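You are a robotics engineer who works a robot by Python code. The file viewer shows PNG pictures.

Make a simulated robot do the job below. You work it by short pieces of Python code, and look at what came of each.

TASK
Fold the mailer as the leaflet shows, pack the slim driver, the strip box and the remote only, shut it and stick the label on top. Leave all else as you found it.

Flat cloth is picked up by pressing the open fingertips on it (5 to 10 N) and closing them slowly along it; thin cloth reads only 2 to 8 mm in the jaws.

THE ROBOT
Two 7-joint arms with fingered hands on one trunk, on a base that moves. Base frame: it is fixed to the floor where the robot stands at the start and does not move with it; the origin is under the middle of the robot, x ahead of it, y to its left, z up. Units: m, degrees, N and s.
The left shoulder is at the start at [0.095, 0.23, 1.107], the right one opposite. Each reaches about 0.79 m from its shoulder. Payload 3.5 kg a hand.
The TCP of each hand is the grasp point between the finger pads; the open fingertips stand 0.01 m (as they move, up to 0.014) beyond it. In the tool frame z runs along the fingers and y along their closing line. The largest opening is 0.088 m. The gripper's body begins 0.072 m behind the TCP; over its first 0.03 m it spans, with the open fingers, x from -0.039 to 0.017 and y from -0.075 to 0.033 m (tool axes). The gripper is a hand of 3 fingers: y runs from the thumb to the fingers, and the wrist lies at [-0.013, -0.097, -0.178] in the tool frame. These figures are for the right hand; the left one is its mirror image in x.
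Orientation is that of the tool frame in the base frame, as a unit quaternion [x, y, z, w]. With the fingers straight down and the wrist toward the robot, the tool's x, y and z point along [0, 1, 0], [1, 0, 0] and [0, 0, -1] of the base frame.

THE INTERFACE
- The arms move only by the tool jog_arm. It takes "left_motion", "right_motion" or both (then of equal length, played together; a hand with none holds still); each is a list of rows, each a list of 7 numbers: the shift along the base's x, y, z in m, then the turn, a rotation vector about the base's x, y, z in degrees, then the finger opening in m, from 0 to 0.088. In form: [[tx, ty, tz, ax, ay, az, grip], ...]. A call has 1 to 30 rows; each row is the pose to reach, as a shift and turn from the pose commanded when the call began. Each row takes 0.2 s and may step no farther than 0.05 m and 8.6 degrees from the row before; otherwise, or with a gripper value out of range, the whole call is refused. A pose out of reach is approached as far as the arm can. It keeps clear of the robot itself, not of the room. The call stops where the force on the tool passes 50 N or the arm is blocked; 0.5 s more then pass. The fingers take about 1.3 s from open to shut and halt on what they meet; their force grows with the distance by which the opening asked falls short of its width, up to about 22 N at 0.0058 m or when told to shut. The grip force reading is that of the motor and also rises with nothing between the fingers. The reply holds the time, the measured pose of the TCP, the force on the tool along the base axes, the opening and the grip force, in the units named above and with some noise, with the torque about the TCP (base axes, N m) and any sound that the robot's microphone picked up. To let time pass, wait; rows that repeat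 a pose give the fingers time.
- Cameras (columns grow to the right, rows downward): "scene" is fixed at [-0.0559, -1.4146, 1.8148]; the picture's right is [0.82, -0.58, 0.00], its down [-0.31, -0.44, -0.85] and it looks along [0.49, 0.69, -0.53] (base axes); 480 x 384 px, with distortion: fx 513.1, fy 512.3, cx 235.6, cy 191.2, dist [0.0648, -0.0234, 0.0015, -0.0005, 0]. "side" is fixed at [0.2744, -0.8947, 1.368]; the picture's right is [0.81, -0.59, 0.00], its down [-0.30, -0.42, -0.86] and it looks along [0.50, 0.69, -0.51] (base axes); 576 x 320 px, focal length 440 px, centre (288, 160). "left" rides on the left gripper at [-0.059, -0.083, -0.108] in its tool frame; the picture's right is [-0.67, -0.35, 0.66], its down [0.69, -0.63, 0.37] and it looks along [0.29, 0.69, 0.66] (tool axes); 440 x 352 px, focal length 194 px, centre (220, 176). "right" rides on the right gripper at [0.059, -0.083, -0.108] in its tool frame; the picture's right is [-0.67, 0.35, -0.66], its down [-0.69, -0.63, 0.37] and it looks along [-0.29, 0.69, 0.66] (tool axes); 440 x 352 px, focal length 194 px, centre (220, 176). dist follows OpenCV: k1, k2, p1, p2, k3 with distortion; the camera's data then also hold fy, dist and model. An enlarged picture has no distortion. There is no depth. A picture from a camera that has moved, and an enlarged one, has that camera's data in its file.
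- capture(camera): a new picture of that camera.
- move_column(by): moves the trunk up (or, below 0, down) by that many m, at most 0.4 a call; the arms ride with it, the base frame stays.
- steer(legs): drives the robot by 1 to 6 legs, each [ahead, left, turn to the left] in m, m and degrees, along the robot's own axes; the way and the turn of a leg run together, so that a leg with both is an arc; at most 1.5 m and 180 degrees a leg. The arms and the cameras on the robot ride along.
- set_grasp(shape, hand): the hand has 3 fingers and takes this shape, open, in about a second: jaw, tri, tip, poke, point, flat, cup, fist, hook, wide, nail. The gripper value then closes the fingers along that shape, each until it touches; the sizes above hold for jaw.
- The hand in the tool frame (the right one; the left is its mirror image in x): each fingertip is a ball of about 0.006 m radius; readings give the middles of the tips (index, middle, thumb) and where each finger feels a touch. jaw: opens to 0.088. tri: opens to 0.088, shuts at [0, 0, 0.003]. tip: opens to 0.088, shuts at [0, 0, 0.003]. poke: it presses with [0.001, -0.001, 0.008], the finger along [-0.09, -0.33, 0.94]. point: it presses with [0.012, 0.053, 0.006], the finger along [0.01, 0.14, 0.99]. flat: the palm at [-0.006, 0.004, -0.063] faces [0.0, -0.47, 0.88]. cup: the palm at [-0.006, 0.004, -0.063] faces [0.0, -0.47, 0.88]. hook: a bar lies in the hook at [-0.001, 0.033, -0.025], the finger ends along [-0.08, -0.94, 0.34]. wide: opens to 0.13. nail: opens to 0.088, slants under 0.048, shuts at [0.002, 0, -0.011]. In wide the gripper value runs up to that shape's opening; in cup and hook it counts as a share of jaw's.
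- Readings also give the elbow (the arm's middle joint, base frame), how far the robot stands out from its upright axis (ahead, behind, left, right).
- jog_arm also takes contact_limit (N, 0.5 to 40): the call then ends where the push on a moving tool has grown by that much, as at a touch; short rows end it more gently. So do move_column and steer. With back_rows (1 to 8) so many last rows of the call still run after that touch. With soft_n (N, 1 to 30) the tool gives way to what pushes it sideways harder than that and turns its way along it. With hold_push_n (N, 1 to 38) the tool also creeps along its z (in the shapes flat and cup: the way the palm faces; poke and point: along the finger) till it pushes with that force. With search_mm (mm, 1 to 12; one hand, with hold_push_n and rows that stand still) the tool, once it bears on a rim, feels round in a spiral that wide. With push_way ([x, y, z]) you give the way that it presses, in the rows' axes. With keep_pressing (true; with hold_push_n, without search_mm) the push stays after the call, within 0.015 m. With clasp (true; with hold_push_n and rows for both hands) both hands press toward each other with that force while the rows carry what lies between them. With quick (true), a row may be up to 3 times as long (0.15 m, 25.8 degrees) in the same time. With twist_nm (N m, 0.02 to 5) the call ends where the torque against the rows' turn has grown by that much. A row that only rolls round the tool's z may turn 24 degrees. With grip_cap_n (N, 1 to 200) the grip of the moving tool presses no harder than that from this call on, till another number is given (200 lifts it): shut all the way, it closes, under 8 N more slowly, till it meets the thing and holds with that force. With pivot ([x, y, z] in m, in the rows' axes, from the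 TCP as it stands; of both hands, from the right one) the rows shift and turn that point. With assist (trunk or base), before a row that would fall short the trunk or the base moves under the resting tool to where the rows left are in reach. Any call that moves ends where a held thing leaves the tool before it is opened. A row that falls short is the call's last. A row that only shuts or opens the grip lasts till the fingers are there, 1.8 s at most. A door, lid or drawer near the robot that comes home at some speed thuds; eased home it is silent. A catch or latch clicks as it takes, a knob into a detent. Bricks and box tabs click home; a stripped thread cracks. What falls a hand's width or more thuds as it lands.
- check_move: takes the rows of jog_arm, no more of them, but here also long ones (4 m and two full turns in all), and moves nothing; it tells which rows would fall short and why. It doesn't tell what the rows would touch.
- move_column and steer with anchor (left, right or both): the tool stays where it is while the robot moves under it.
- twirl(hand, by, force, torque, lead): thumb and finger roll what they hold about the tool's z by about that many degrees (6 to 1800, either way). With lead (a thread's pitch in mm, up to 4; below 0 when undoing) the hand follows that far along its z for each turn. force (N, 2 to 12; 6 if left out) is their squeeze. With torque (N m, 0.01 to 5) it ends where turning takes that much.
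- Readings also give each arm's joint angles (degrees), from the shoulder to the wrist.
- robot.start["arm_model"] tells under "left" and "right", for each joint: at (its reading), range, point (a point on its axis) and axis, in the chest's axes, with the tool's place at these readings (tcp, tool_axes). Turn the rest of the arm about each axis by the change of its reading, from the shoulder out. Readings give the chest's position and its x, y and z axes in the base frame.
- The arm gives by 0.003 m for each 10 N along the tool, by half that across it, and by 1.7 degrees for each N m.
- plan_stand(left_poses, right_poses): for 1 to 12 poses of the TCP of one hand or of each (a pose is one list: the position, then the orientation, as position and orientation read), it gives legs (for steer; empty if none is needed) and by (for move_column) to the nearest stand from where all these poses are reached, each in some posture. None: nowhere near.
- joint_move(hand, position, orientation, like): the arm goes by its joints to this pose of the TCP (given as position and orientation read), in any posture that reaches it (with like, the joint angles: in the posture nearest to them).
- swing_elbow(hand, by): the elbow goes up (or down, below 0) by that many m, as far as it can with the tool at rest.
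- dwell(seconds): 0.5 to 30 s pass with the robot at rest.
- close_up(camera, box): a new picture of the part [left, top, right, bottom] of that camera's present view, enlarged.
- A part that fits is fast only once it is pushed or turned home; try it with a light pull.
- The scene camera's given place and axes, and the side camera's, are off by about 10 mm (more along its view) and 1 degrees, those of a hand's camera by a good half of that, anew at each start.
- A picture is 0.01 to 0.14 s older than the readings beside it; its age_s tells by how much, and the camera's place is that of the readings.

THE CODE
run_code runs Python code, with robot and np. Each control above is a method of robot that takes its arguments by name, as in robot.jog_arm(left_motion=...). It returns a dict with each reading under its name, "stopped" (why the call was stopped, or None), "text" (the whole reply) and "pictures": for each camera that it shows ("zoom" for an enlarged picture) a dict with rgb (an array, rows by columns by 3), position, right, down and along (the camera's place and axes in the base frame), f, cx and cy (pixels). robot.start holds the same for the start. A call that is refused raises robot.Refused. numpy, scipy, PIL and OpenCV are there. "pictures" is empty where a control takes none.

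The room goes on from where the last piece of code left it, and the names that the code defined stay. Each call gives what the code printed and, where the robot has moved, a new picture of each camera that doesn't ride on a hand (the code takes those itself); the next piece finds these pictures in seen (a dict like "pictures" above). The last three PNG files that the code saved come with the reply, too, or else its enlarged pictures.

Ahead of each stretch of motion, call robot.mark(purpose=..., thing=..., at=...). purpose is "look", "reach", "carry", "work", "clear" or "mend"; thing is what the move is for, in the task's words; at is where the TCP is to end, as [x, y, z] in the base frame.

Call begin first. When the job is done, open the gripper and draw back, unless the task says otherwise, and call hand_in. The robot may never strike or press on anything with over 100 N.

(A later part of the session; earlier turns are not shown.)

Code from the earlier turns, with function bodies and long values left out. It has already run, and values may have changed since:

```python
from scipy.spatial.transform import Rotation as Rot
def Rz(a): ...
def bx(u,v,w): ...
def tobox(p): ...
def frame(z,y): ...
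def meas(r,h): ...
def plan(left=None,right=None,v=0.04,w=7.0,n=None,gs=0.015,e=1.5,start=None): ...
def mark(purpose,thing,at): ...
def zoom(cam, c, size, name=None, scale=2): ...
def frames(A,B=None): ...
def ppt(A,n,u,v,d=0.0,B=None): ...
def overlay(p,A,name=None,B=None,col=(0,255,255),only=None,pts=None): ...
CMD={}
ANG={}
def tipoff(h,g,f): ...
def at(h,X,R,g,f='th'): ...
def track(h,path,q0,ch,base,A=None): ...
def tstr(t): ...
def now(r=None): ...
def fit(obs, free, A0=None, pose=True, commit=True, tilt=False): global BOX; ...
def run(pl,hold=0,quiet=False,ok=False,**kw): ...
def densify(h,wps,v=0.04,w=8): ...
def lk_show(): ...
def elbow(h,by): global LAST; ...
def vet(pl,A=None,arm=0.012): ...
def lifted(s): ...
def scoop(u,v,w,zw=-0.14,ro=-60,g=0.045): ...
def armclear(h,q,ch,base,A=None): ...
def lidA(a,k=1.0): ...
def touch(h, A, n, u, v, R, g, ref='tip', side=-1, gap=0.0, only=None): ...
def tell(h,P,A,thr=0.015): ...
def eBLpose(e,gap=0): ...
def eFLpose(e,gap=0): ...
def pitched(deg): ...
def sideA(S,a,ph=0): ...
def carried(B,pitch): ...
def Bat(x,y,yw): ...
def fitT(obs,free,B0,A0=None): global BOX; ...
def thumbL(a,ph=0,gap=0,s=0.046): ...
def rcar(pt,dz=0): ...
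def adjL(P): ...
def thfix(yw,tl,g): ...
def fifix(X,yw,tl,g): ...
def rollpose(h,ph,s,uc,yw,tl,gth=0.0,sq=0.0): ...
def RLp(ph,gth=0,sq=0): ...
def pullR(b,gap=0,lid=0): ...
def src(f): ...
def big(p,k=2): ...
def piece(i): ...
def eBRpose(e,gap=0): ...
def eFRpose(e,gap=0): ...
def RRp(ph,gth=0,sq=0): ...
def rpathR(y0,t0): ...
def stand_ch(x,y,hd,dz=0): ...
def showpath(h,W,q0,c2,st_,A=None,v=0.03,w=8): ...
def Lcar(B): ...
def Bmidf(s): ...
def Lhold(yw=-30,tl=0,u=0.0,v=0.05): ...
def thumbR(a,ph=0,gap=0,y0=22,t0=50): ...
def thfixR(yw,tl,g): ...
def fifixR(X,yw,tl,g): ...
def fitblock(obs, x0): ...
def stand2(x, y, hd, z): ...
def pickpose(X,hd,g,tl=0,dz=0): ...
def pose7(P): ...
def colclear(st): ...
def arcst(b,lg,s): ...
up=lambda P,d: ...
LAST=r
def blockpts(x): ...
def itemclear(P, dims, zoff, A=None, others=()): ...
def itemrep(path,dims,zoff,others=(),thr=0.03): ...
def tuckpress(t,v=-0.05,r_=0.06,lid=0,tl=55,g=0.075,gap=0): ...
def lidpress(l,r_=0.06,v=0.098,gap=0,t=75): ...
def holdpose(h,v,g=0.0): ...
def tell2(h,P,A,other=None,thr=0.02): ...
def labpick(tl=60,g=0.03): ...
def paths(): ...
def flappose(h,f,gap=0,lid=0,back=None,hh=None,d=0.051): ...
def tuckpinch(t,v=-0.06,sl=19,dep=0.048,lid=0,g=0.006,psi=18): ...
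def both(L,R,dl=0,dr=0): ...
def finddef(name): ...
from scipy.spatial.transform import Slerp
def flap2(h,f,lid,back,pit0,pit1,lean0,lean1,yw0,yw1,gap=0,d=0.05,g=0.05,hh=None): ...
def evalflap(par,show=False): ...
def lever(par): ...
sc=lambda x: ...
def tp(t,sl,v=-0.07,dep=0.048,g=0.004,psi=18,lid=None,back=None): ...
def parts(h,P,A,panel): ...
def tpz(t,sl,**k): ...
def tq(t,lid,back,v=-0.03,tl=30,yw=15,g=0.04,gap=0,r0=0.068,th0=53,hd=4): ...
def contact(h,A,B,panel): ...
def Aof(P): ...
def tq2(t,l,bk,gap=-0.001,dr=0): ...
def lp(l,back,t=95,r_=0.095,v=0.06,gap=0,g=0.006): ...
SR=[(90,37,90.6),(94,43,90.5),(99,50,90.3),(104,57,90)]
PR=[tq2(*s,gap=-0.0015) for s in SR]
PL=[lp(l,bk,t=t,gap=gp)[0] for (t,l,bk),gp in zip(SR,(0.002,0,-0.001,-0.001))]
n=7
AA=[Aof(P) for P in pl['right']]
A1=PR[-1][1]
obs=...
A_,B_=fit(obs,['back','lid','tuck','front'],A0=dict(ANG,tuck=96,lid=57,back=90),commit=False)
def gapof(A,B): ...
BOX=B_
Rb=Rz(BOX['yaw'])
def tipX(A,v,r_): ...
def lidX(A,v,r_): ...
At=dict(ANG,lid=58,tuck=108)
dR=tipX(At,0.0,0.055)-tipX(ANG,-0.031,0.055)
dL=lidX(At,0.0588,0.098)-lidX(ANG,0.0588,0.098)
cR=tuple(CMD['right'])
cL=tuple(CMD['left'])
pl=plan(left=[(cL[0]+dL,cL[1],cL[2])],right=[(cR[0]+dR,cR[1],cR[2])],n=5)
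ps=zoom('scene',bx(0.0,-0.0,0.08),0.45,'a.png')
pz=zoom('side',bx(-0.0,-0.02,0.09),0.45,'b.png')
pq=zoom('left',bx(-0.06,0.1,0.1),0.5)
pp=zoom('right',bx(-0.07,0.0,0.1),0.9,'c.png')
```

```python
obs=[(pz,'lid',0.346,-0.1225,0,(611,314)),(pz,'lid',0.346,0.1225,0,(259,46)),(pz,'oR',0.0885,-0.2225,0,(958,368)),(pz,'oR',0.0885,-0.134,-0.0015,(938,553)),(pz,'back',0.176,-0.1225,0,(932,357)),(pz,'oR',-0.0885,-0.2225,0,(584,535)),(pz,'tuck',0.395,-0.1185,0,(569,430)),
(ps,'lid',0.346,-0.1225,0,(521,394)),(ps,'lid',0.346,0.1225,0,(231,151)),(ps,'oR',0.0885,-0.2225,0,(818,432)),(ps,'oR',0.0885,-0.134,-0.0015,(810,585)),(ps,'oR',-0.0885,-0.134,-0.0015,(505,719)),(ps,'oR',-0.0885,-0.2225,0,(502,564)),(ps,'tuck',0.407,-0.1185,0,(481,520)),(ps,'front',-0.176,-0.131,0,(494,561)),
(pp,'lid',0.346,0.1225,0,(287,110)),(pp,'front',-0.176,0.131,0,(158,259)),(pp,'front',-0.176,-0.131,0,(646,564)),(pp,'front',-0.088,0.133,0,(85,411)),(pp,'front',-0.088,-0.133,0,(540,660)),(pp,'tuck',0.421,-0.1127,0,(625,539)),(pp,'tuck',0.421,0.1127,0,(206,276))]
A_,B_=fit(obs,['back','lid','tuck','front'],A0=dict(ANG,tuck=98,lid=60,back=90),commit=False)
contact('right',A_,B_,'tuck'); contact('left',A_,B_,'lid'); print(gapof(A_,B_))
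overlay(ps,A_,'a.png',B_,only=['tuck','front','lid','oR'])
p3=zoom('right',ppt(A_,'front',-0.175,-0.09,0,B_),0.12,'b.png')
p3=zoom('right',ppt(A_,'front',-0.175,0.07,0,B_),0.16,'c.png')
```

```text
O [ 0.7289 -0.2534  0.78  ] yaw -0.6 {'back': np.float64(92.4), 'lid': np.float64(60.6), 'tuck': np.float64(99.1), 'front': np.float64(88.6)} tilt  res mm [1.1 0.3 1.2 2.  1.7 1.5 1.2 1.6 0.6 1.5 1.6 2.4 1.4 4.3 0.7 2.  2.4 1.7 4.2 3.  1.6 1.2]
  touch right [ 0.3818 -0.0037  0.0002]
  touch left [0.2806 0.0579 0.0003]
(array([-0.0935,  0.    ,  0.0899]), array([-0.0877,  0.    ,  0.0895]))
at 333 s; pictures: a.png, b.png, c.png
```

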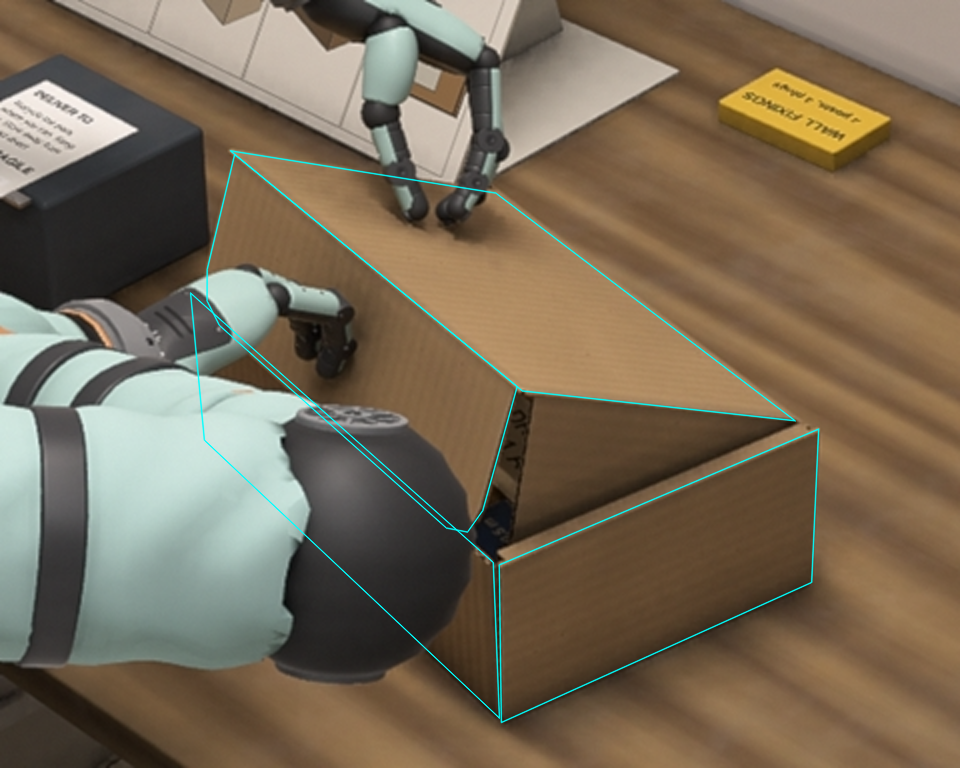

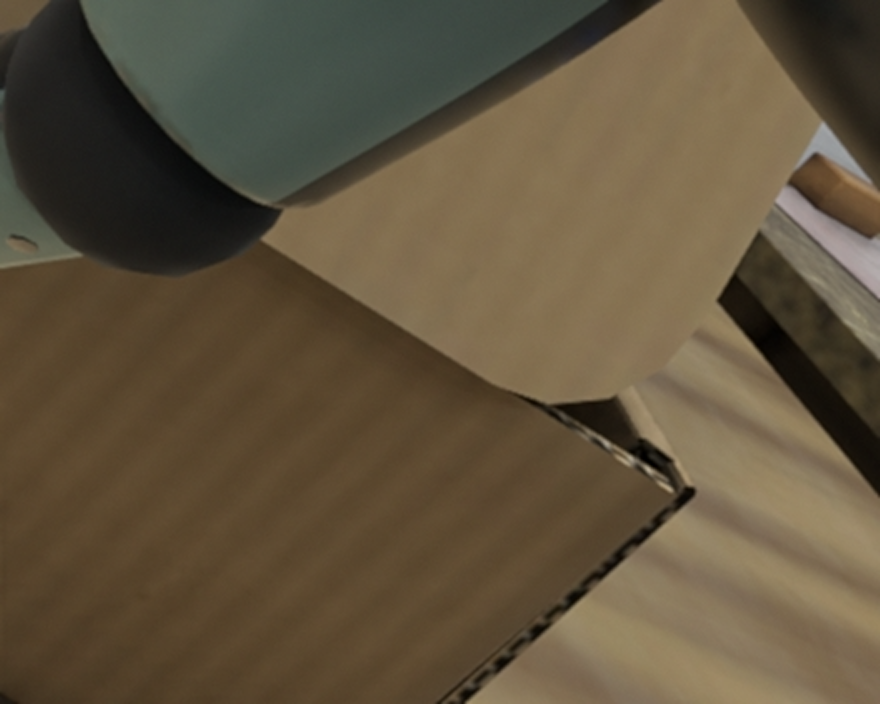

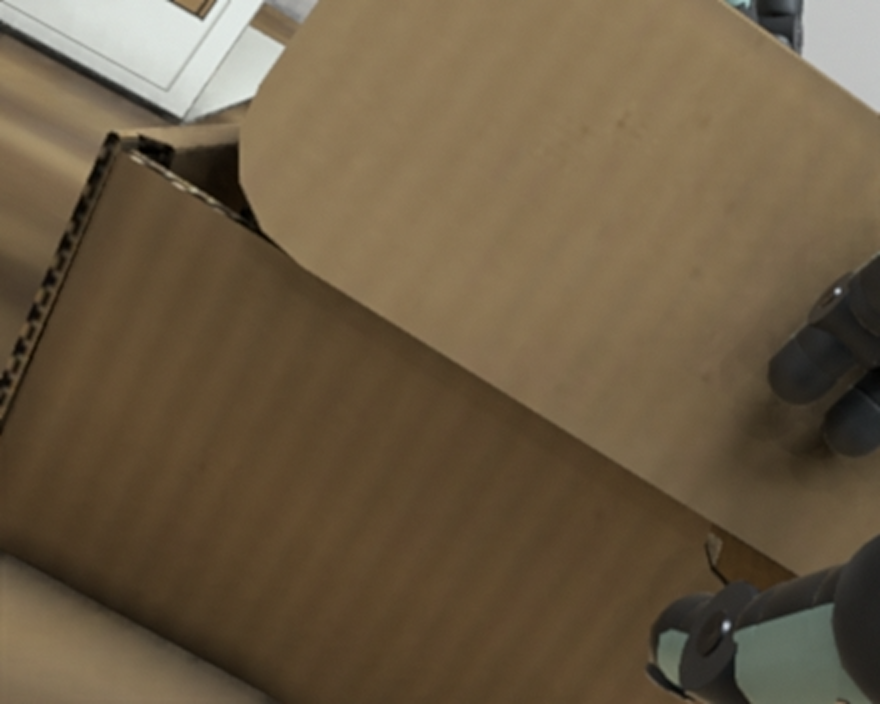

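```python
BOX=B_; Rb=Rz(BOX['yaw']); ANG.update(A_); ch,b=now()
print(LAST['right_fingertips'],LAST['left_fingertips'])
def lh(l,back,r_=0.055,v=0.035,gT=0,gF=0,phi=32,dn=0.014,t=100):
    A=dict(ANG,lid=l,back=back,tuck=t)
    T=ppt(A,'lid',0.1751+r_,v,-0.0078-gT); F=ppt(A,'back',0.1751-dn,v,-0.0075-gF)
    y=(F-T)/np.linalg.norm(F-T); g=np.linalg.norm(F-T)-0.013
    vv=Rb[:,1]; z0=np.cross(vv,y); z=z0*np.cos(np.radians(phi))-vv*np.sin(np.radians(phi))
    R=frame(z,y,) if False else np.array([np.cross(y,z),y,z]).T
    return at('left',T,R,g,'th'),A
for phi in (20,32,45):
    P,A=lh(57,91,phi=phi); print(phi,np.round(Rb.T@P[1][:,2],2),round(P[2],3),parts('left',P,A,'lid'),parts('left',P,A,'back'),end=''); tell2('left',P,A,CMD['right'],0.03)
    t=track('left',densify('left',[tuple(CMD['left']),P],0.02,6),LAST['left_joint angles'],ch,b,None); print('    ',tstr(t))
for tl,yw,hd in ((42,15,4),(50,15,0),(50,8,0),(55,15,-5)):
    P,A=tq(107,58,91,v=0.005,tl=tl,yw=yw,hd=hd,g=0.03,r0=0.057,th0=166); print(tl,yw,hd,touch.last,parts('right',P,A,'tuck'),end=''); tell2('right',P,A,None,0.04)
    t=track('right',densify('right',[tuple(CMD['right']),P],0.02,6),LAST['right_joint angles'],ch,b,None); print('    ',tstr(t))
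```

```text
[[0.0049, 0.0268, 0.0027], [-0.0089, 0.0278, 0.0036], [0.0002, -0.0265, 0.0019]] [[-0.0048, 0.0092, 0.0034], [0.0085, 0.0094, 0.0033], [0.0008, -0.0109, 0.0019]]
20 [-0.66 -0.34 -0.67] 0.058 {'ix': 7, 'mi': 10, 'th': 0} {'ix': 0, 'mi': -3}   [0.069 0.036 0.102] {'back': (-3, 'mi'), 'lid': (0, 'th')}
     err 0.026 jm 3 jump 20  q0 [68, 51, -50, 91, 95, -68, 76] qN [94, 13, -54, 5, 118, -101, 61]
32 [-0.6  -0.53 -0.6 ] 0.058 {'ix': 7, 'mi': 11, 'th': 0} {'ix': 1, 'mi': -4}   [0.069 0.036 0.102] {'back': (-4, 'mi'), 'lid': (0, 'th')}
     err 0.006 jm 14 jump 20  q0 [68, 51, -50, 91, 95, -68, 76] qN [89, 20, -55, 16, 123, -94, 67]
45 [-0.5  -0.71 -0.5 ] 0.058 {'ix': 7, 'mi': 12, 'palm': 16, 'th': 0} {'ix': 2, 'mi': -5, 'palm': 16}   [0.069 0.036 0.101] {'back': (-5, 'mi'), 'eBL': (25, 'palm'), 'lid': (0, 'th'), 'dL': (20, 'palm'), 'oL': (25, 'palm'), 'sL': (22, 'palm'), 'iL': (22, 'palm')}
     err 0.000 jm 36 jump 10  q0 [68, 51, -50, 91, 95, -68, 76] qN [79, 30, -51, 38, 122, -84, 77]
42 15 4 ('mi', array([ 0.402, -0.002]), np.float64(0.0097)) {'ix': 4, 'mi': 0}   [-0.1    0.005  0.112] {'front': (19, 'th'), 'lid': (25, 'mi'), 'tuck': (0, 'mi')}
     err 0.000 jm 21 jump 11  q0 [85, 38, -94, 123, 30, -99, 149] qN [85, 39, -101, 120, 8, -91, 151]
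50 15 0 ('mi', array([ 0.402, -0.002]), np.float64(0.0094)) {'ix': 4, 'mi': 0}   [-0.098  0.006  0.11 ] {'front': (14, 'th'), 'lid': (30, 'mi'), 'tuck': (0, 'mi')}
     err 0.000 jm 17 jump 9 cabinet 65 q0 [85, 38, -94, 123, 30, -99, 149] qN [81, 35, -102, 117, 3, -103, 155]
50 8 0 ('mi', array([ 0.402, -0.002]), np.float64(0.0086)) {'ix': 2, 'mi': 0}   [-0.097  0.007  0.109] {'front': (13, 'th'), 'lid': (30, 'mi'), 'tuck': (0, 'mi')}
     err 0.000 jm 19 jump 4 cabinet 66 q0 [85, 38, -94, 123, 30, -99, 149] qN [80, 32, -100, 116, 12, -112, 153]
55 15 -5 ('mi', array([ 0.402, -0.002]), np.float64(0.0088)) {'ix': 3, 'mi': 0}   [-0.096  0.007  0.108] {'front': (10, 'th'), 'lid': (34, 'mi'), 'tuck': (0, 'mi')}
     err 0.000 jm 14 jump 7 cabinet 51 column 72 q0 [85, 38, -94, 123, 30, -99, 149] qN [78, 31, -101, 113, 4, -113, 158]
at 333 s; pictures: none, as the robot has not moved
```

```python
LH,Ah=lh(56,92,phi=46,dn=0.009,gF=0.011,t=86); print(parts('left',LH,Ah,'back'),parts('left',LH,Ah,'lid'),LH[2])
cL=tuple(CMD['left']); cR=tuple(CMD['right']); s_=Slerp([0,1],Rot.from_matrix([cL[1],LH[1]]))
def thumb_on(l,back,r_,v,R,g,gap=0): return at('left',ppt(dict(ANG,lid=l,back=back),'lid',0.1751+r_,v,-0.0078-gap),R,g,'th')
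WL=[thumb_on(57,92.3,0.103,0.057,s_(0.05).as_matrix(),0.016),thumb_on(55.5,92.3,0.088,0.052,s_(0.25).as_matrix(),0.045),thumb_on(56,92,0.06,0.04,s_(0.65).as_matrix(),0.068),(LH[0],LH[1],LH[2])]
for P in WL: print(parts('left',P,Ah,'back'),parts('left',P,Ah,'lid'))
def tq3(t,l,bk,gap=0,r=0.057): return tq(t,l,bk,v=0.008,tl=44,yw=13,hd=3,g=0.03,r0=r,th0=166,gap=gap)
Ra=tq3(88,57,92.3,r=0.046); s2=Slerp([0,1],Rot.from_matrix([cR[1],Ra[0][1]]))
Ra=touch('right',Ra[1],'tuck',0.3443+0.048,0.008,s2(0.3).as_matrix(),0.038,'fi')
Rb_=tq3(85,55.5,92)[0]
Lr=plan(left=WL,v=0.012,w=5.5,gs=0.018)['left']; Rr=plan(right=[Ra,Rb_],v=0.008,w=4)['right']
pl=both(Lr,Rr); print(len(Lr),len(Rr))
for P in Lr: print('   ',parts('left',P,Ah,'back'),parts('left',P,Ah,'lid'))
for P in Rr: print('   R',np.round(tobox(P[0]),3),parts('right',P,dict(Ah,tuck=85),'tuck'))
vet(pl,Ah)
```

```text
{'ix': 12, 'mi': 6} {'ix': 13, 'mi': 13, 'th': 0} 0.06252238527309392
{} {'ix': 9, 'mi': 3, 'th': -3}
{} {'ix': 16, 'mi': 9, 'th': 0}
{'ix': 18, 'mi': 14} {'ix': 18, 'mi': 15, 'th': 0}
{'ix': 12, 'mi': 6} {'ix': 13, 'mi': 13, 'th': 0}
10 6
    {} {'ix': 5, 'mi': -1, 'th': -5}
    {} {'ix': 11, 'mi': 5, 'th': -1}
    {} {'ix': 15, 'mi': 8, 'th': 0}
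    {} {'ix': 16, 'mi': 9, 'th': 0}
    {'mi': 15} {'ix': 16, 'mi': 8, 'th': 1}
    {'ix': 15, 'mi': 7} {'ix': 15, 'mi': 7, 'th': 1}
    {'ix': 17, 'mi': 12} {'ix': 17, 'mi': 12, 'th': 1}
    {'ix': 17, 'mi': 13} {'ix': 17, 'mi': 14, 'th': 0}
    {'ix': 13, 'mi': 8} {'ix': 14, 'mi': 13, 'th': 0}
    {'ix': 12, 'mi': 6} {'ix': 13, 'mi': 13, 'th': 0}
   R [-0.117  0.009  0.118] {'ix': -6, 'mi': -7}
   R [-0.118  0.01   0.127] {'ix': -3, 'mi': -6}
   R [-0.118  0.01   0.129] {'ix': 0, 'mi': -3}
   R [-0.119  0.009  0.129] {'ix': 3, 'mi': -1}
   R [-0.119  0.009  0.128] {'ix': 4, 'mi': 0, 'th': 19}
   R [-0.12   0.008  0.127] {'ix': 5, 'mi': 1, 'th': 18}
left 10 rows: back 6mm(mi,row9), lid -5mm(th,row0)
right 10 rows: tuck -8mm(mi,row0)
left err 0.000 jm 50 jump 7 mailer 51 q0 [69, 51, -50, 89, 96, -68, 76] qN [75, 35, -50, 52, 112, -73, 78]
right err 0.000 jm 19 jump 5 cabinet 76 q0 [85, 38, -94, 124, 29, -100, 149] qN [84, 38, -100, 125, 12, -103, 151]
every row is in reach
at 333 s; pictures: scene, side
```

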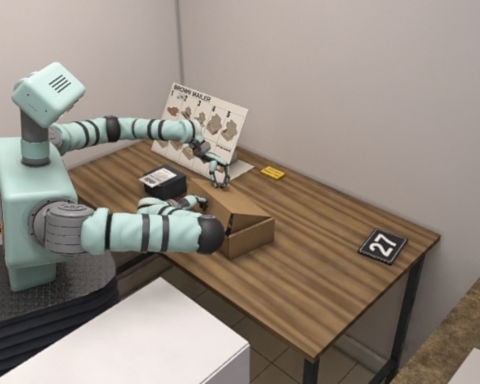

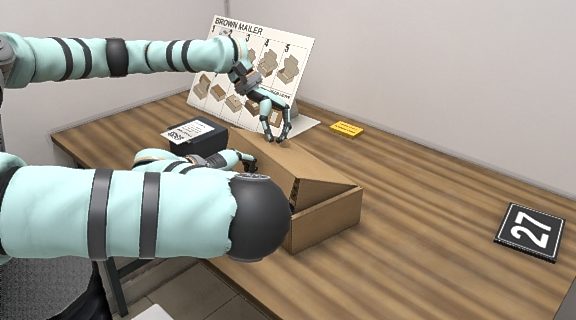

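```python
Lr=plan(left=WL,v=0.012,w=5.5,gs=0.013)['left']
pl=both(Lr,Rr); print(len(Lr))
mark('mend','lid (backstop behind the back wall)',LH[0])
r=run(pl,ok=True)
ps=zoom('scene',bx(0.0,-0.0,0.08),0.45,'a.png')
pz=zoom('side',bx(-0.0,-0.02,0.09),0.45,'b.png')
pp=zoom('right',bx(-0.07,0.0,0.1),0.9,'c.png')
```

```text
10
t=336.6 stopped=None
 L box=[0.0767 0.0339 0.1022] err=[ 4.  -2.2 -2. ] ang=0.4 F=[-0.1  0.8  1.7] M=[0.0, 0.09, -0.02] w=0.062 gf=0.0 q=[74, 35, -49, 52, 112, -74, 78]
 R box=[-0.1192  0.0086  0.1259] err=[ 0.5  0.2 -0.9] ang=0.2 F=[-0.4  0.5  0.8] M=[-0.02, 0.0, -0.04] w=0.0295 gf=0.1 q=[82, 38, -98, 125, 12, -103, 149]
 | left_touch: [-, -, [0.0036, -0.0415, 0.0077]] | right_touch: [-, [-0.0133, 0.0203, 0.0096], -] | left joints allow a turn about the tool's z of: [60.0, -30.0] | right joints allow a turn about the tool's z of: [80.0, -160.0] | stops so far: 1
at 337 s; pictures: scene, side, a.png, b.png, c.png
```

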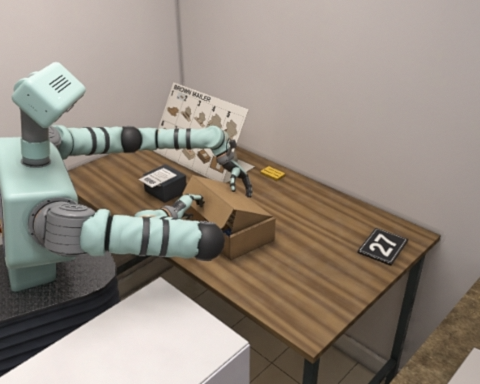

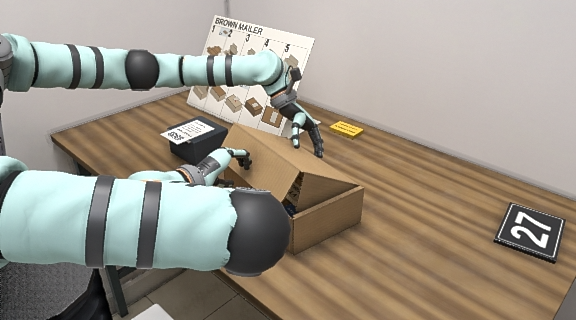

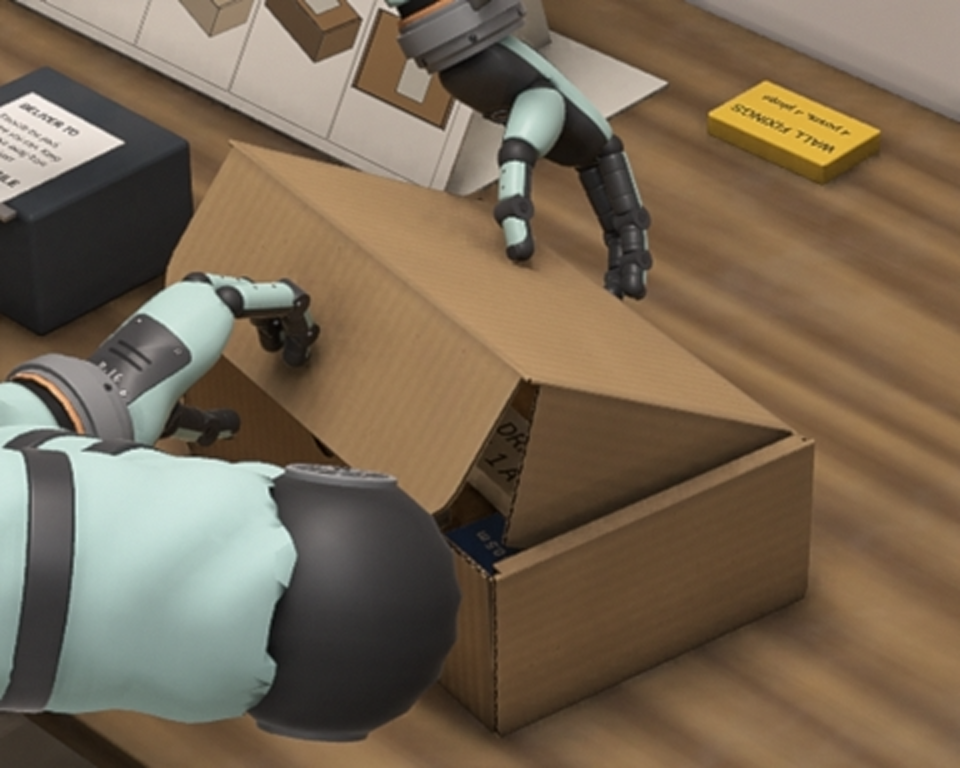

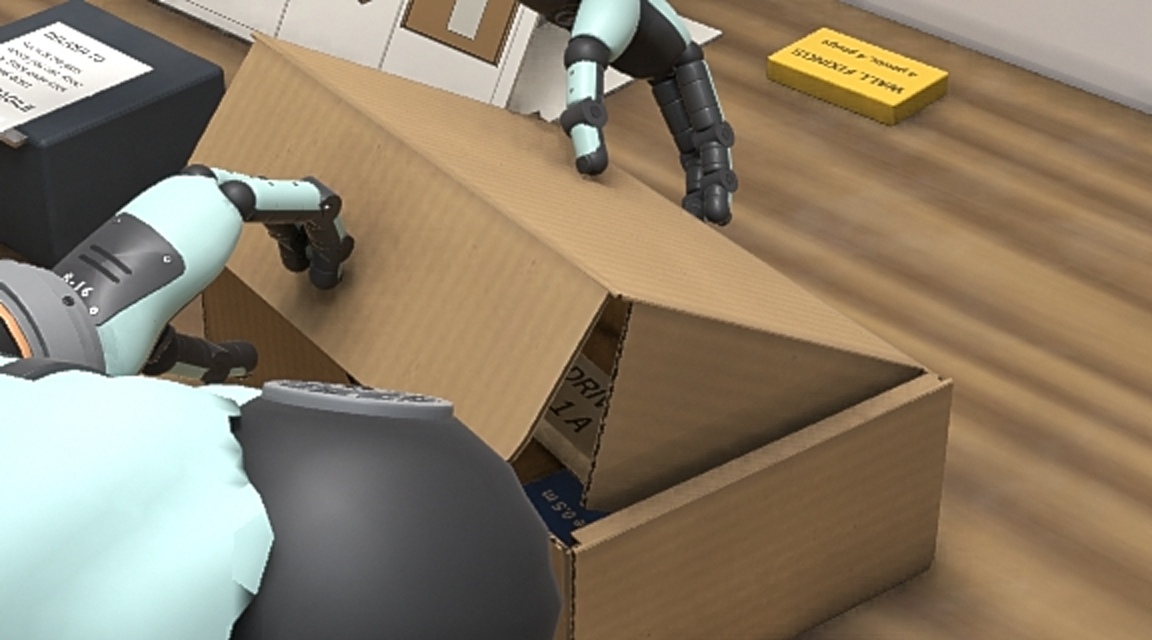

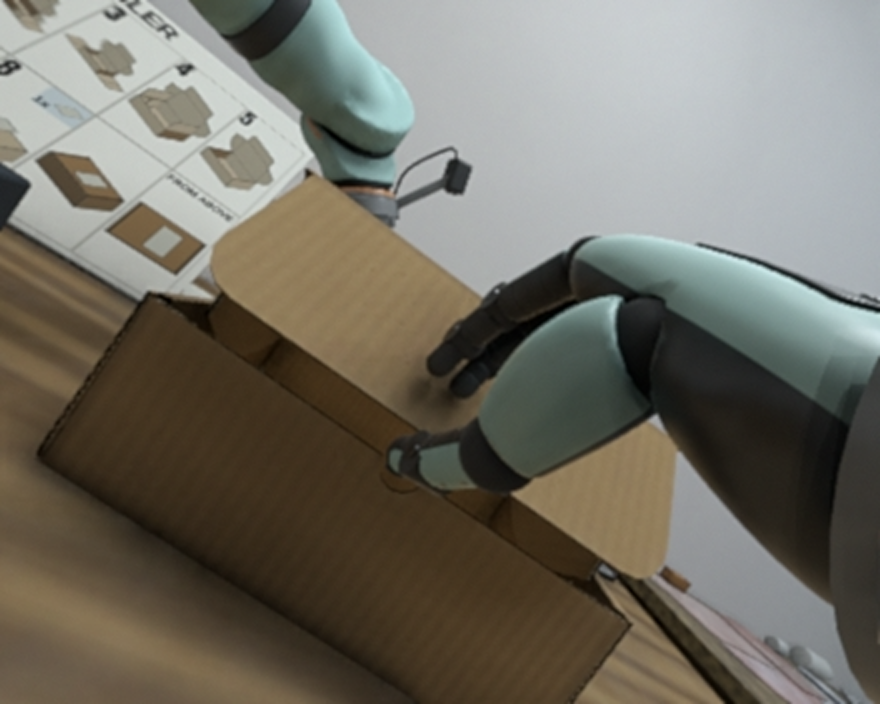

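```python
obs=[(pz,'lid',0.346,-0.1225,0,(619,295)),(pz,'lid',0.346,0.1225,0,(253,35)),(pz,'oR',0.0885,-0.2225,0,(951,381)),(pz,'oR',0.0885,-0.134,-0.0015,(932,566)),(pz,'back',0.176,-0.1225,0,(925,370)),(pz,'oR',-0.0885,-0.2225,0,(577,549)),(pz,'tuck',0.407,-0.1185,0,(533,432)),
(ps,'lid',0.346,-0.1225,0,(531,381)),(ps,'lid',0.346,0.1225,0,(230,141)),(ps,'oR',0.0885,-0.2225,0,(813,442)),(ps,'oR',0.0885,-0.134,-0.0015,(805,596)),(ps,'oR',-0.0885,-0.134,-0.0015,(501,732)),(ps,'oR',-0.0885,-0.2225,0,(498,576)),(ps,'tuck',0.407,-0.1185,0,(462,487)),(ps,'front',-0.176,-0.131,0,(490,573)),
(pp,'lid',0.346,0.1225,0,(307,171)),(pp,'front',-0.176,0.131,0,(155,296)),(pp,'front',-0.176,-0.131,0,(629,624)),(pp,'front',-0.088,0.133,0,(40,455)),(pp,'tuck',0.421,-0.1127,0,(652,577)),(pp,'tuck',0.421,0.1127,0,(211,265))]
A_,B_=fit(obs,['back','lid','tuck','front'],A0=dict(ANG,tuck=85,lid=56,back=92),commit=False)
contact('right',A_,B_,'tuck'); contact('left',A_,B_,'lid'); print(gapof(A_,B_))
p_,R_=meas(LAST,'left'); Rp_,tp_=frames(A_,B_)['back']
for t in LAST['left_fingertips']: print(np.round(((p_+R_@np.array(t))-tp_)@Rp_,4))
overlay(ps,A_,'a.png',B_,only=['tuck','front','lid','oR'])
pq=zoom('left',bx(0.08,0.03,0.09),0.25); overlay(pq,A_,'b.png',B_,only=['back','lid'])
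```

```text
O [ 0.731  -0.2545  0.78  ] yaw 0.2 {'back': np.float64(91.8), 'lid': np.float64(56.9), 'tuck': np.float64(83.9), 'front': np.float64(88.4)} tilt  res mm [1.9 1.5 0.7 1.3 0.7 1.  4.6 2.1 0.9 1.1 1.9 3.  1.2 3.7 1.5 0.7 1.9 3.  2.1 1.2 1.7]
  touch right [ 0.4036  0.0013 -0.    ]
  touch left [0.2316 0.0316 0.0002]
(array([-0.1105,  0.    ,  0.1141]), array([-0.088 , -0.    ,  0.0895]))
[ 0.1666  0.0268 -0.0196]
[ 0.1583  0.0369 -0.0137]
[0.2117 0.0327 0.0419]
at 337 s; pictures: a.png, b.png
```

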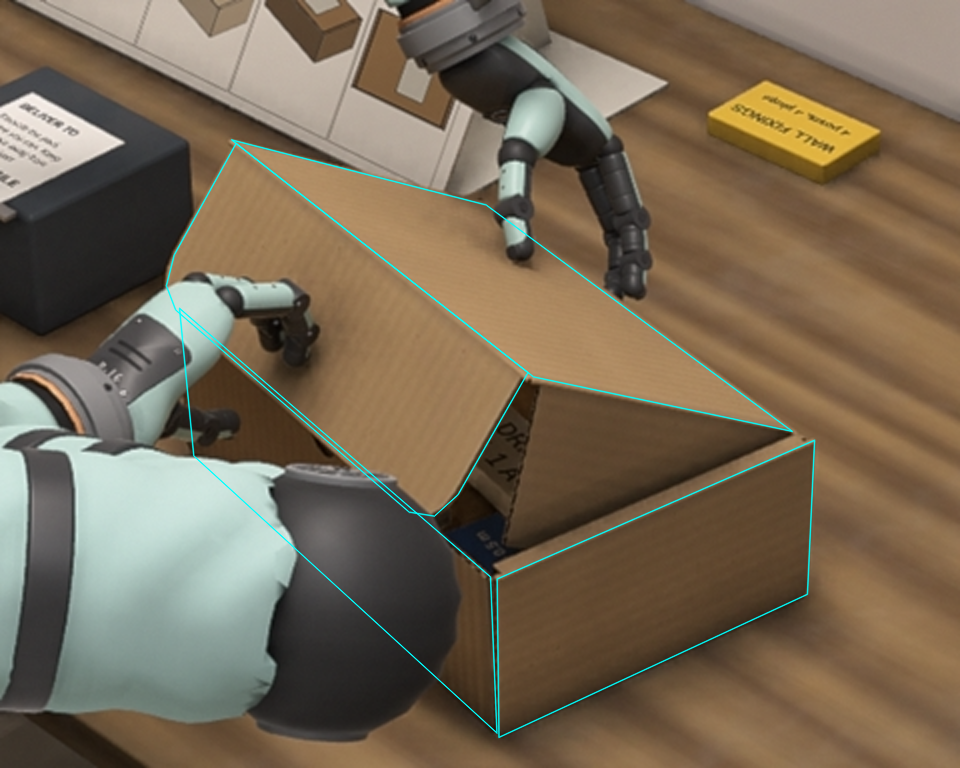

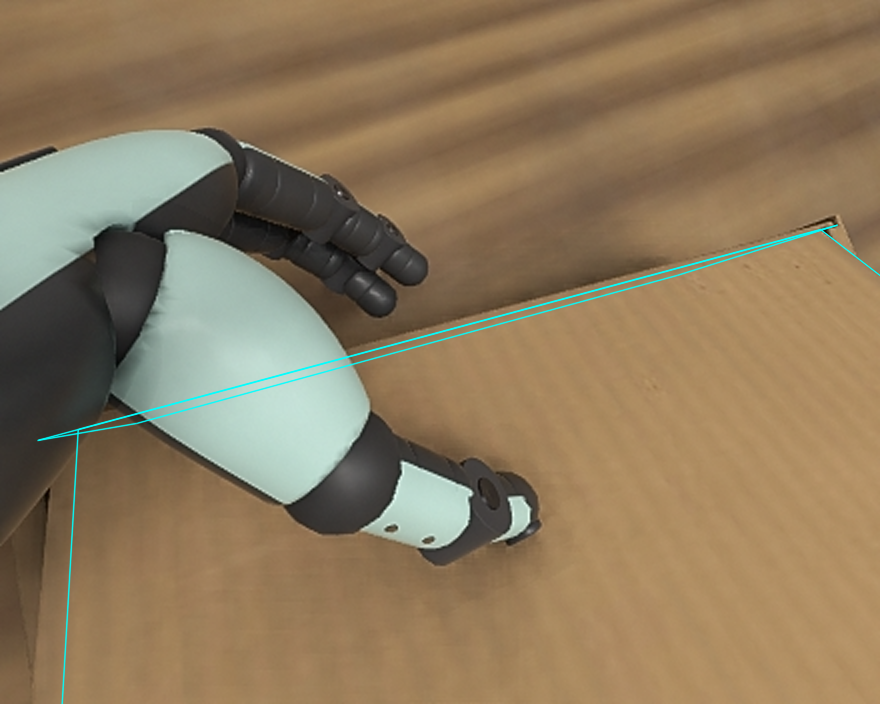

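```python
BOX=B_; Rb=Rz(BOX['yaw']); ANG.update(A_)
cL=tuple(CMD['left']); cR=tuple(CMD['right'])
g2=cL[2]-0.009; Tn=cL[0]+cL[1]@tipoff('left',cL[2],'th'); L2=at('left',Tn+[0,0,-0.001],cL[1],g2,'th')
Ws=[]
for t in (90,98,107):
    At=dict(ANG,lid=56.8,back=92.3,tuck=t); Ws.append((cR[0]+tipX(At,0.005,0.059-0.006*np.radians(t-84))-tipX(ANG,0.001,0.059)+Rb@[0.001,0,0],cR[1],cR[2]))
print(gapof(At,BOX))
Rr=plan(right=Ws,n=6)['right']
pl=both([L2],Rr,dr=1)
vet(pl,At)
mark('work','tuck flap',Ws[-1][0])
r=run(pl,ok=True)
ps=zoom('scene',bx(0.0,-0.0,0.08),0.45,'a.png')
pz=zoom('side',bx(-0.0,-0.02,0.09),0.45,'b.png')
pp=zoom('right',bx(-0.07,0.0,0.1),0.9,'c.png')
```

```text
(array([-0.0824, -0.    ,  0.0984]), array([-0.088 , -0.    ,  0.0895]))
left 7 rows: back -2mm(mi,row0), lid -0mm(th,row0)
right 7 rows: tuck 0mm(mi,row6)
left err 0.000 jm 52 jump 2 mailer 52 q0 [74, 36, -50, 54, 111, -74, 80] qN [74, 36, -50, 54, 111, -74, 80]
right err 0.000 jm 19 jump 1 cabinet 73 q0 [83, 38, -99, 125, 12, -102, 149] qN [84, 36, -100, 119, 10, -98, 150]
every row is in reach
t=338.5 stopped=None
 L box=[0.0715 0.033  0.1043] err=[ 4.  -3.5 -1.6] ang=0.3 F=[4.9 0.2 0.6] M=[-0.03, -0.08, -0.04] w=0.036 gf=9.7 q=[74, 36, -49, 54, 112, -73, 79]
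 R box=[-0.101   0.0148  0.1135] err=[-0.  -0.2 -1.6] ang=0.2 F=[-3.5  0.   1.7] M=[0.0, -0.09, -0.09] w=0.0292 gf=0.0 q=[83, 36, -99, 120, 10, -99, 149]
 | left_touch: [[-0.0008, 0.0209, 0.0076], [0.012, 0.027, 0.0066], [0.0021, -0.0161, 0.0078]] | right_touch: [-, [-0.0132, 0.0239, 0.0067], -] | left joints allow a turn about the tool's z of: [60.0, -30.0] | right joints allow a turn about the tool's z of: [80.0, -150.0] | stops so far: 1
at 339 s; pictures: scene, side, a.png, b.png, c.png
```

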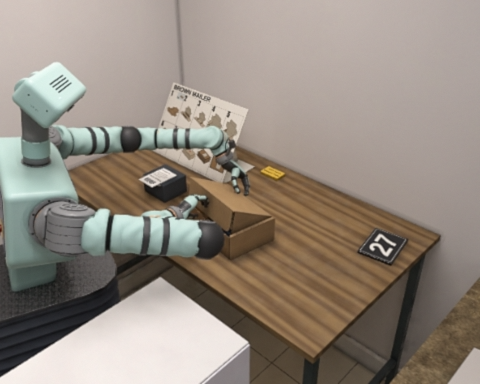

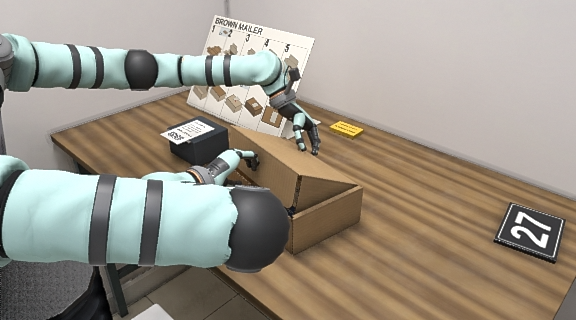

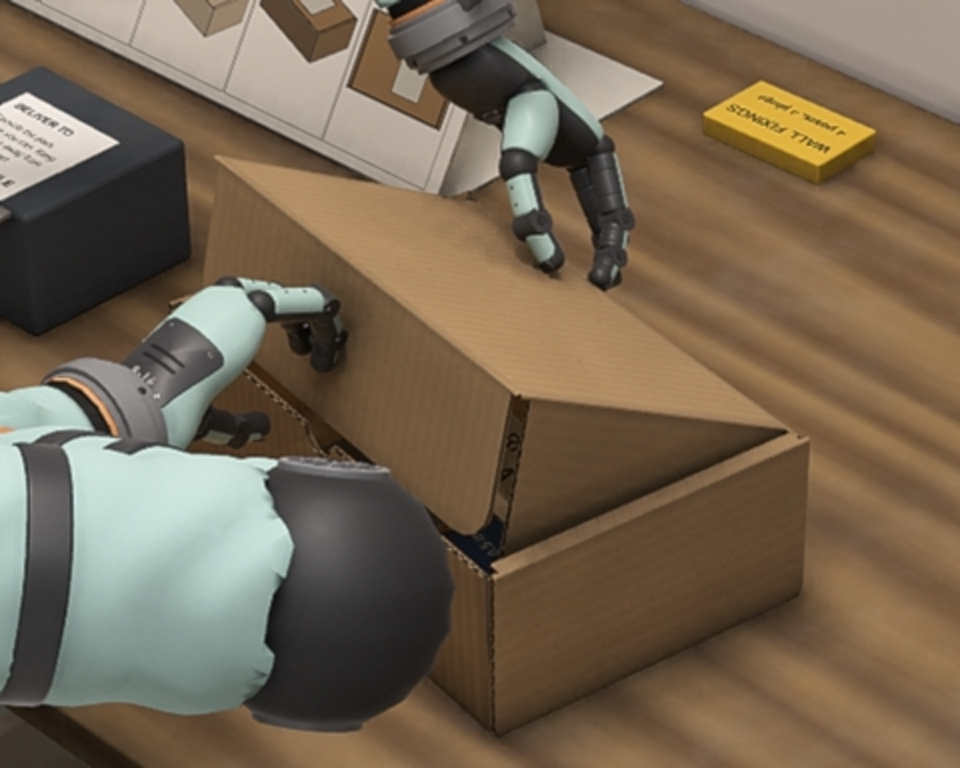

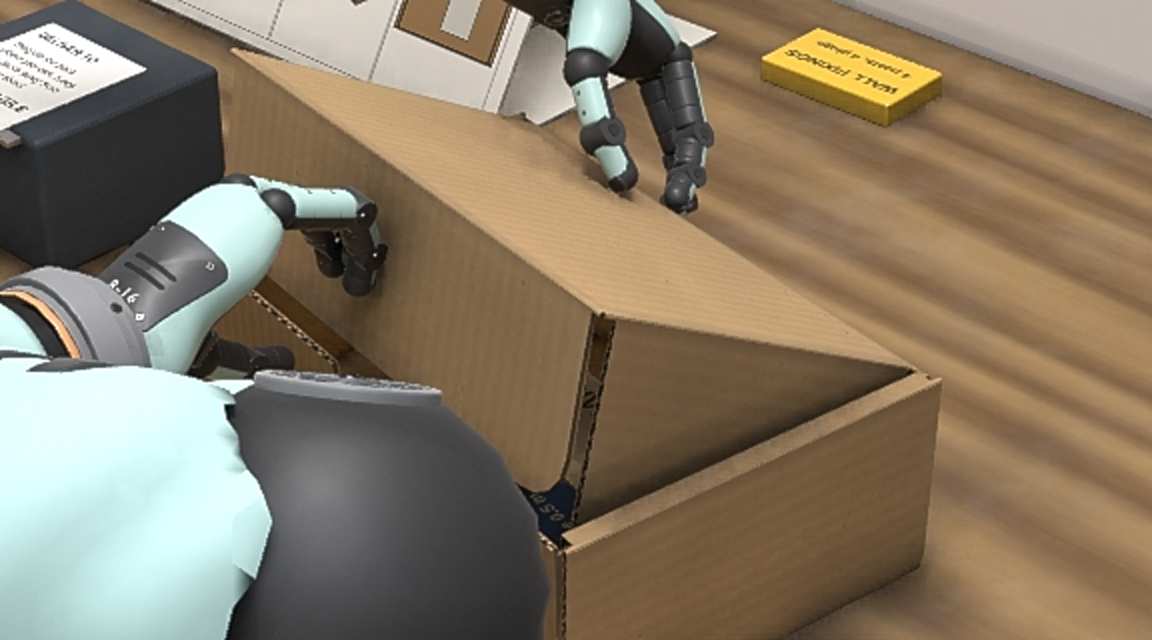

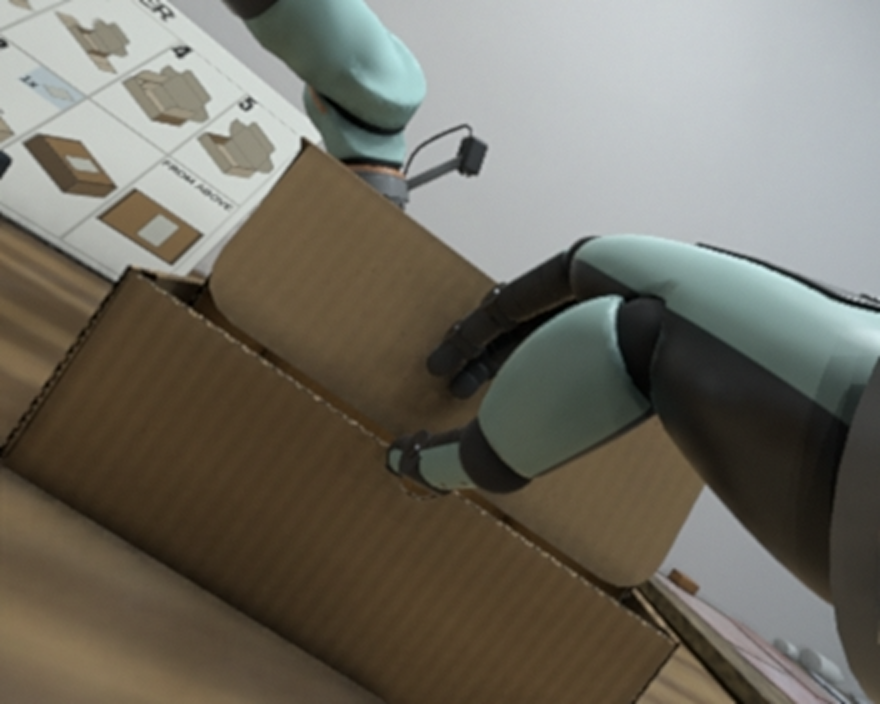

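```python
obs=[(pz,'lid',0.346,-0.1225,0,(602,315)),(pz,'lid',0.346,0.1225,0,(232,49)),(pz,'oR',0.0885,-0.2225,0,(941,382)),(pz,'oR',0.0885,-0.134,-0.0015,(921,566)),(pz,'back',0.176,-0.1225,0,(914,369)),(pz,'oR',-0.0885,-0.2225,0,(568,552)),(pz,'tuck',0.407,-0.1185,0,(570,455)),(pz,'tuck',0.421,-0.1127,0,(558,483)),
(ps,'lid',0.346,-0.1225,0,(520,397)),(ps,'lid',0.346,0.1225,0,(217,157)),(ps,'oR',0.0885,-0.2225,0,(808,441)),(ps,'oR',0.0885,-0.134,-0.0015,(800,595)),(ps,'oR',-0.0885,-0.134,-0.0015,(498,733)),(ps,'oR',-0.0885,-0.2225,0,(496,577)),(ps,'tuck',0.421,-0.1127,0,(484,531)),(ps,'front',-0.176,-0.131,0,(488,574)),
(pp,'lid',0.346,0.1225,0,(302,139)),(pp,'front',-0.176,0.131,0,(135,270)),(pp,'front',-0.176,-0.131,0,(674,647)),(pp,'front',-0.088,0.133,0,(2,458)),(pp,'tuck',0.421,-0.1127,0,(638,586)),(pp,'tuck',0.421,0.1127,0,(210,288))]
A_,B_=fit(obs,['back','lid','tuck','front'],A0=dict(ANG,tuck=106,lid=58,back=92),commit=False)
contact('right',A_,B_,'tuck'); contact('left',A_,B_,'lid'); print(gapof(A_,B_))
overlay(pz,A_,'a.png',B_,only=['tuck','front','lid','oR'])
```

```text
O [ 0.7295 -0.2535  0.78  ] yaw 0.7 {'back': np.float64(92.9), 'lid': np.float64(57.8), 'tuck': np.float64(109.7), 'front': np.float64(88.4)} tilt  res mm [2.  0.5 1.5 2.  1.4 0.3 2.6 2.1 3.1 2.5 1.3 0.9 3.  2.1 0.9 1.9 1.5 4.1 1.6 3.6 1.6 2.1]
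  touch right [ 0.3944  0.004  -0.0006]
  touch left [0.1705 0.0248 0.0001]
  touch left [0.1651 0.0344 0.0092]
  touch left [ 0.2074  0.0275 -0.0017]
(array([-0.0798, -0.    ,  0.093 ]), array([-0.088 ,  0.    ,  0.0895]))
at 339 s; pictures: a.png
```

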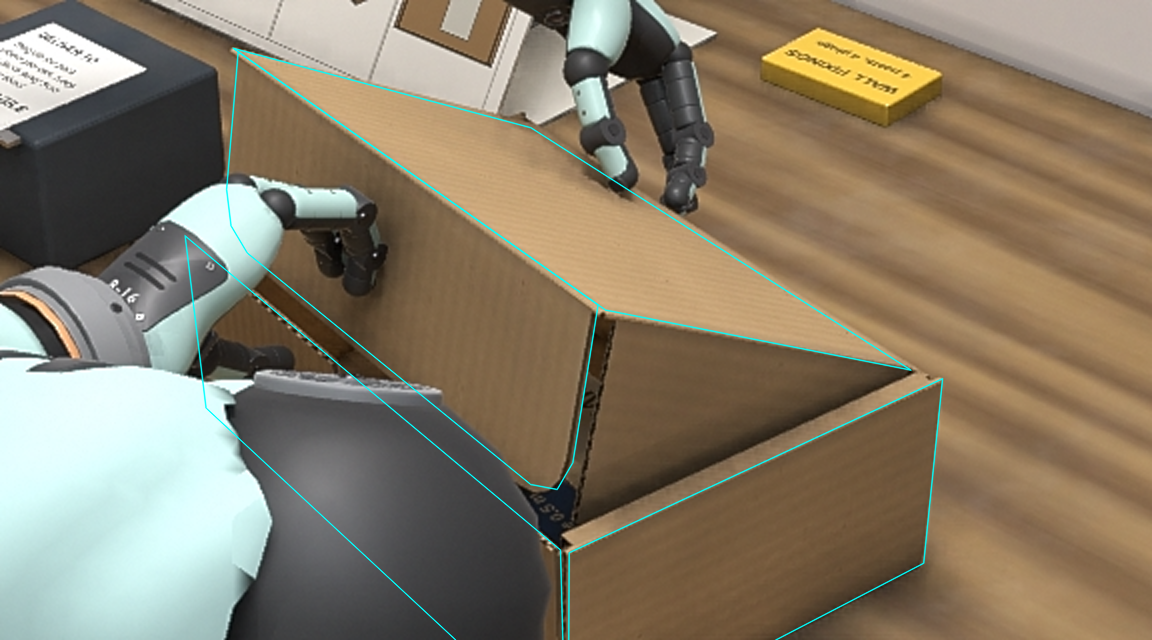

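```python
BOX=B_; Rb=Rz(BOX['yaw']); ANG.update(A_)
cL=tuple(CMD['left']); cR=tuple(CMD['right'])
Ws=[]
for l,t in ((61,108),(66,104.5)):
    At=dict(ANG,lid=l,tuck=t); Ws.append((cR[0]+tipX(At,0.004,0.05)-tipX(ANG,0.004,0.05),cR[1],cR[2])); print(gapof(At,BOX))
hp=ppt(ANG,'back',0.1751,0.03); Rr_=Rot.from_rotvec(-np.radians(7)*Rb[:,1]).as_matrix()
L2=(hp+Rr_@(cL[0]-hp)+[0,0,-0.001],Rr_@cL[1],cL[2])
print(np.round(tobox(L2[0])-tobox(cL[0]),4))
pl=plan(left=[L2],right=Ws,n=5)
vet(pl,At)
mark('work','lid',Ws[-1][0])
r=run(pl,ok=True)
ps=zoom('scene',bx(0.0,-0.0,0.08),0.45,'a.png')
pz=zoom('side',bx(-0.0,-0.02,0.09),0.45,'b.png')
pp=zoom('right',bx(-0.07,0.0,0.1),0.9,'c.png')
```

```text
(array([-0.0821,  0.    ,  0.0843]), array([-0.088 ,  0.    ,  0.0895]))
(array([-0.0859, -0.    ,  0.0705]), array([-0.088 ,  0.    ,  0.0895]))
[-0.0019 -0.     -0.0028]
left 5 rows: back 1mm(mi,row0), lid 3mm(th,row4)
right 5 rows: front 6mm(mi,row4), lid 3mm(mi,row0), tuck -4mm(mi,row0)
left err 0.000 jm 54 jump 2 mailer 57 q0 [74, 36, -50, 56, 110, -73, 80] qN [71, 39, -50, 63, 103, -66, 81]
right err 0.000 jm 21 jump 1 cabinet 65 q0 [83, 36, -99, 119, 9, -98, 150] qN [80, 35, -101, 118, 7, -99, 151]
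every row is in reach
t=340.1 stopped=None
 L box=[0.0704 0.0341 0.1006] err=[ 3.  -0.7 -2.5] ang=0.2 F=[2.4 0.7 1. ] M=[0.02, 0.0, -0.03] w=0.0385 gf=0.2 q=[71, 38, -50, 62, 104, -66, 80]
 R box=[-0.1081  0.0153  0.0924] err=[-0.8  0.4 -0.1] ang=0.3 F=[-4.   0.8  2.1] M=[-0.04, -0.09, -0.02] w=0.0284 gf=0.0 q=[78, 35, -98, 118, 6, -99, 148]
 | left_touch: [-, [0.0101, 0.0217, 0.0044], [0.0034, -0.0281, 0.0094]] | right_touch: [-, [-0.0108, 0.0372, -0.0001], -] | left joints allow a turn about the tool's z of: [70.0, -50.0] | right joints allow a turn about the tool's z of: [90.0, -160.0] | stops so far: 1
at 340 s; pictures: scene, side, a.png, b.png, c.png
```

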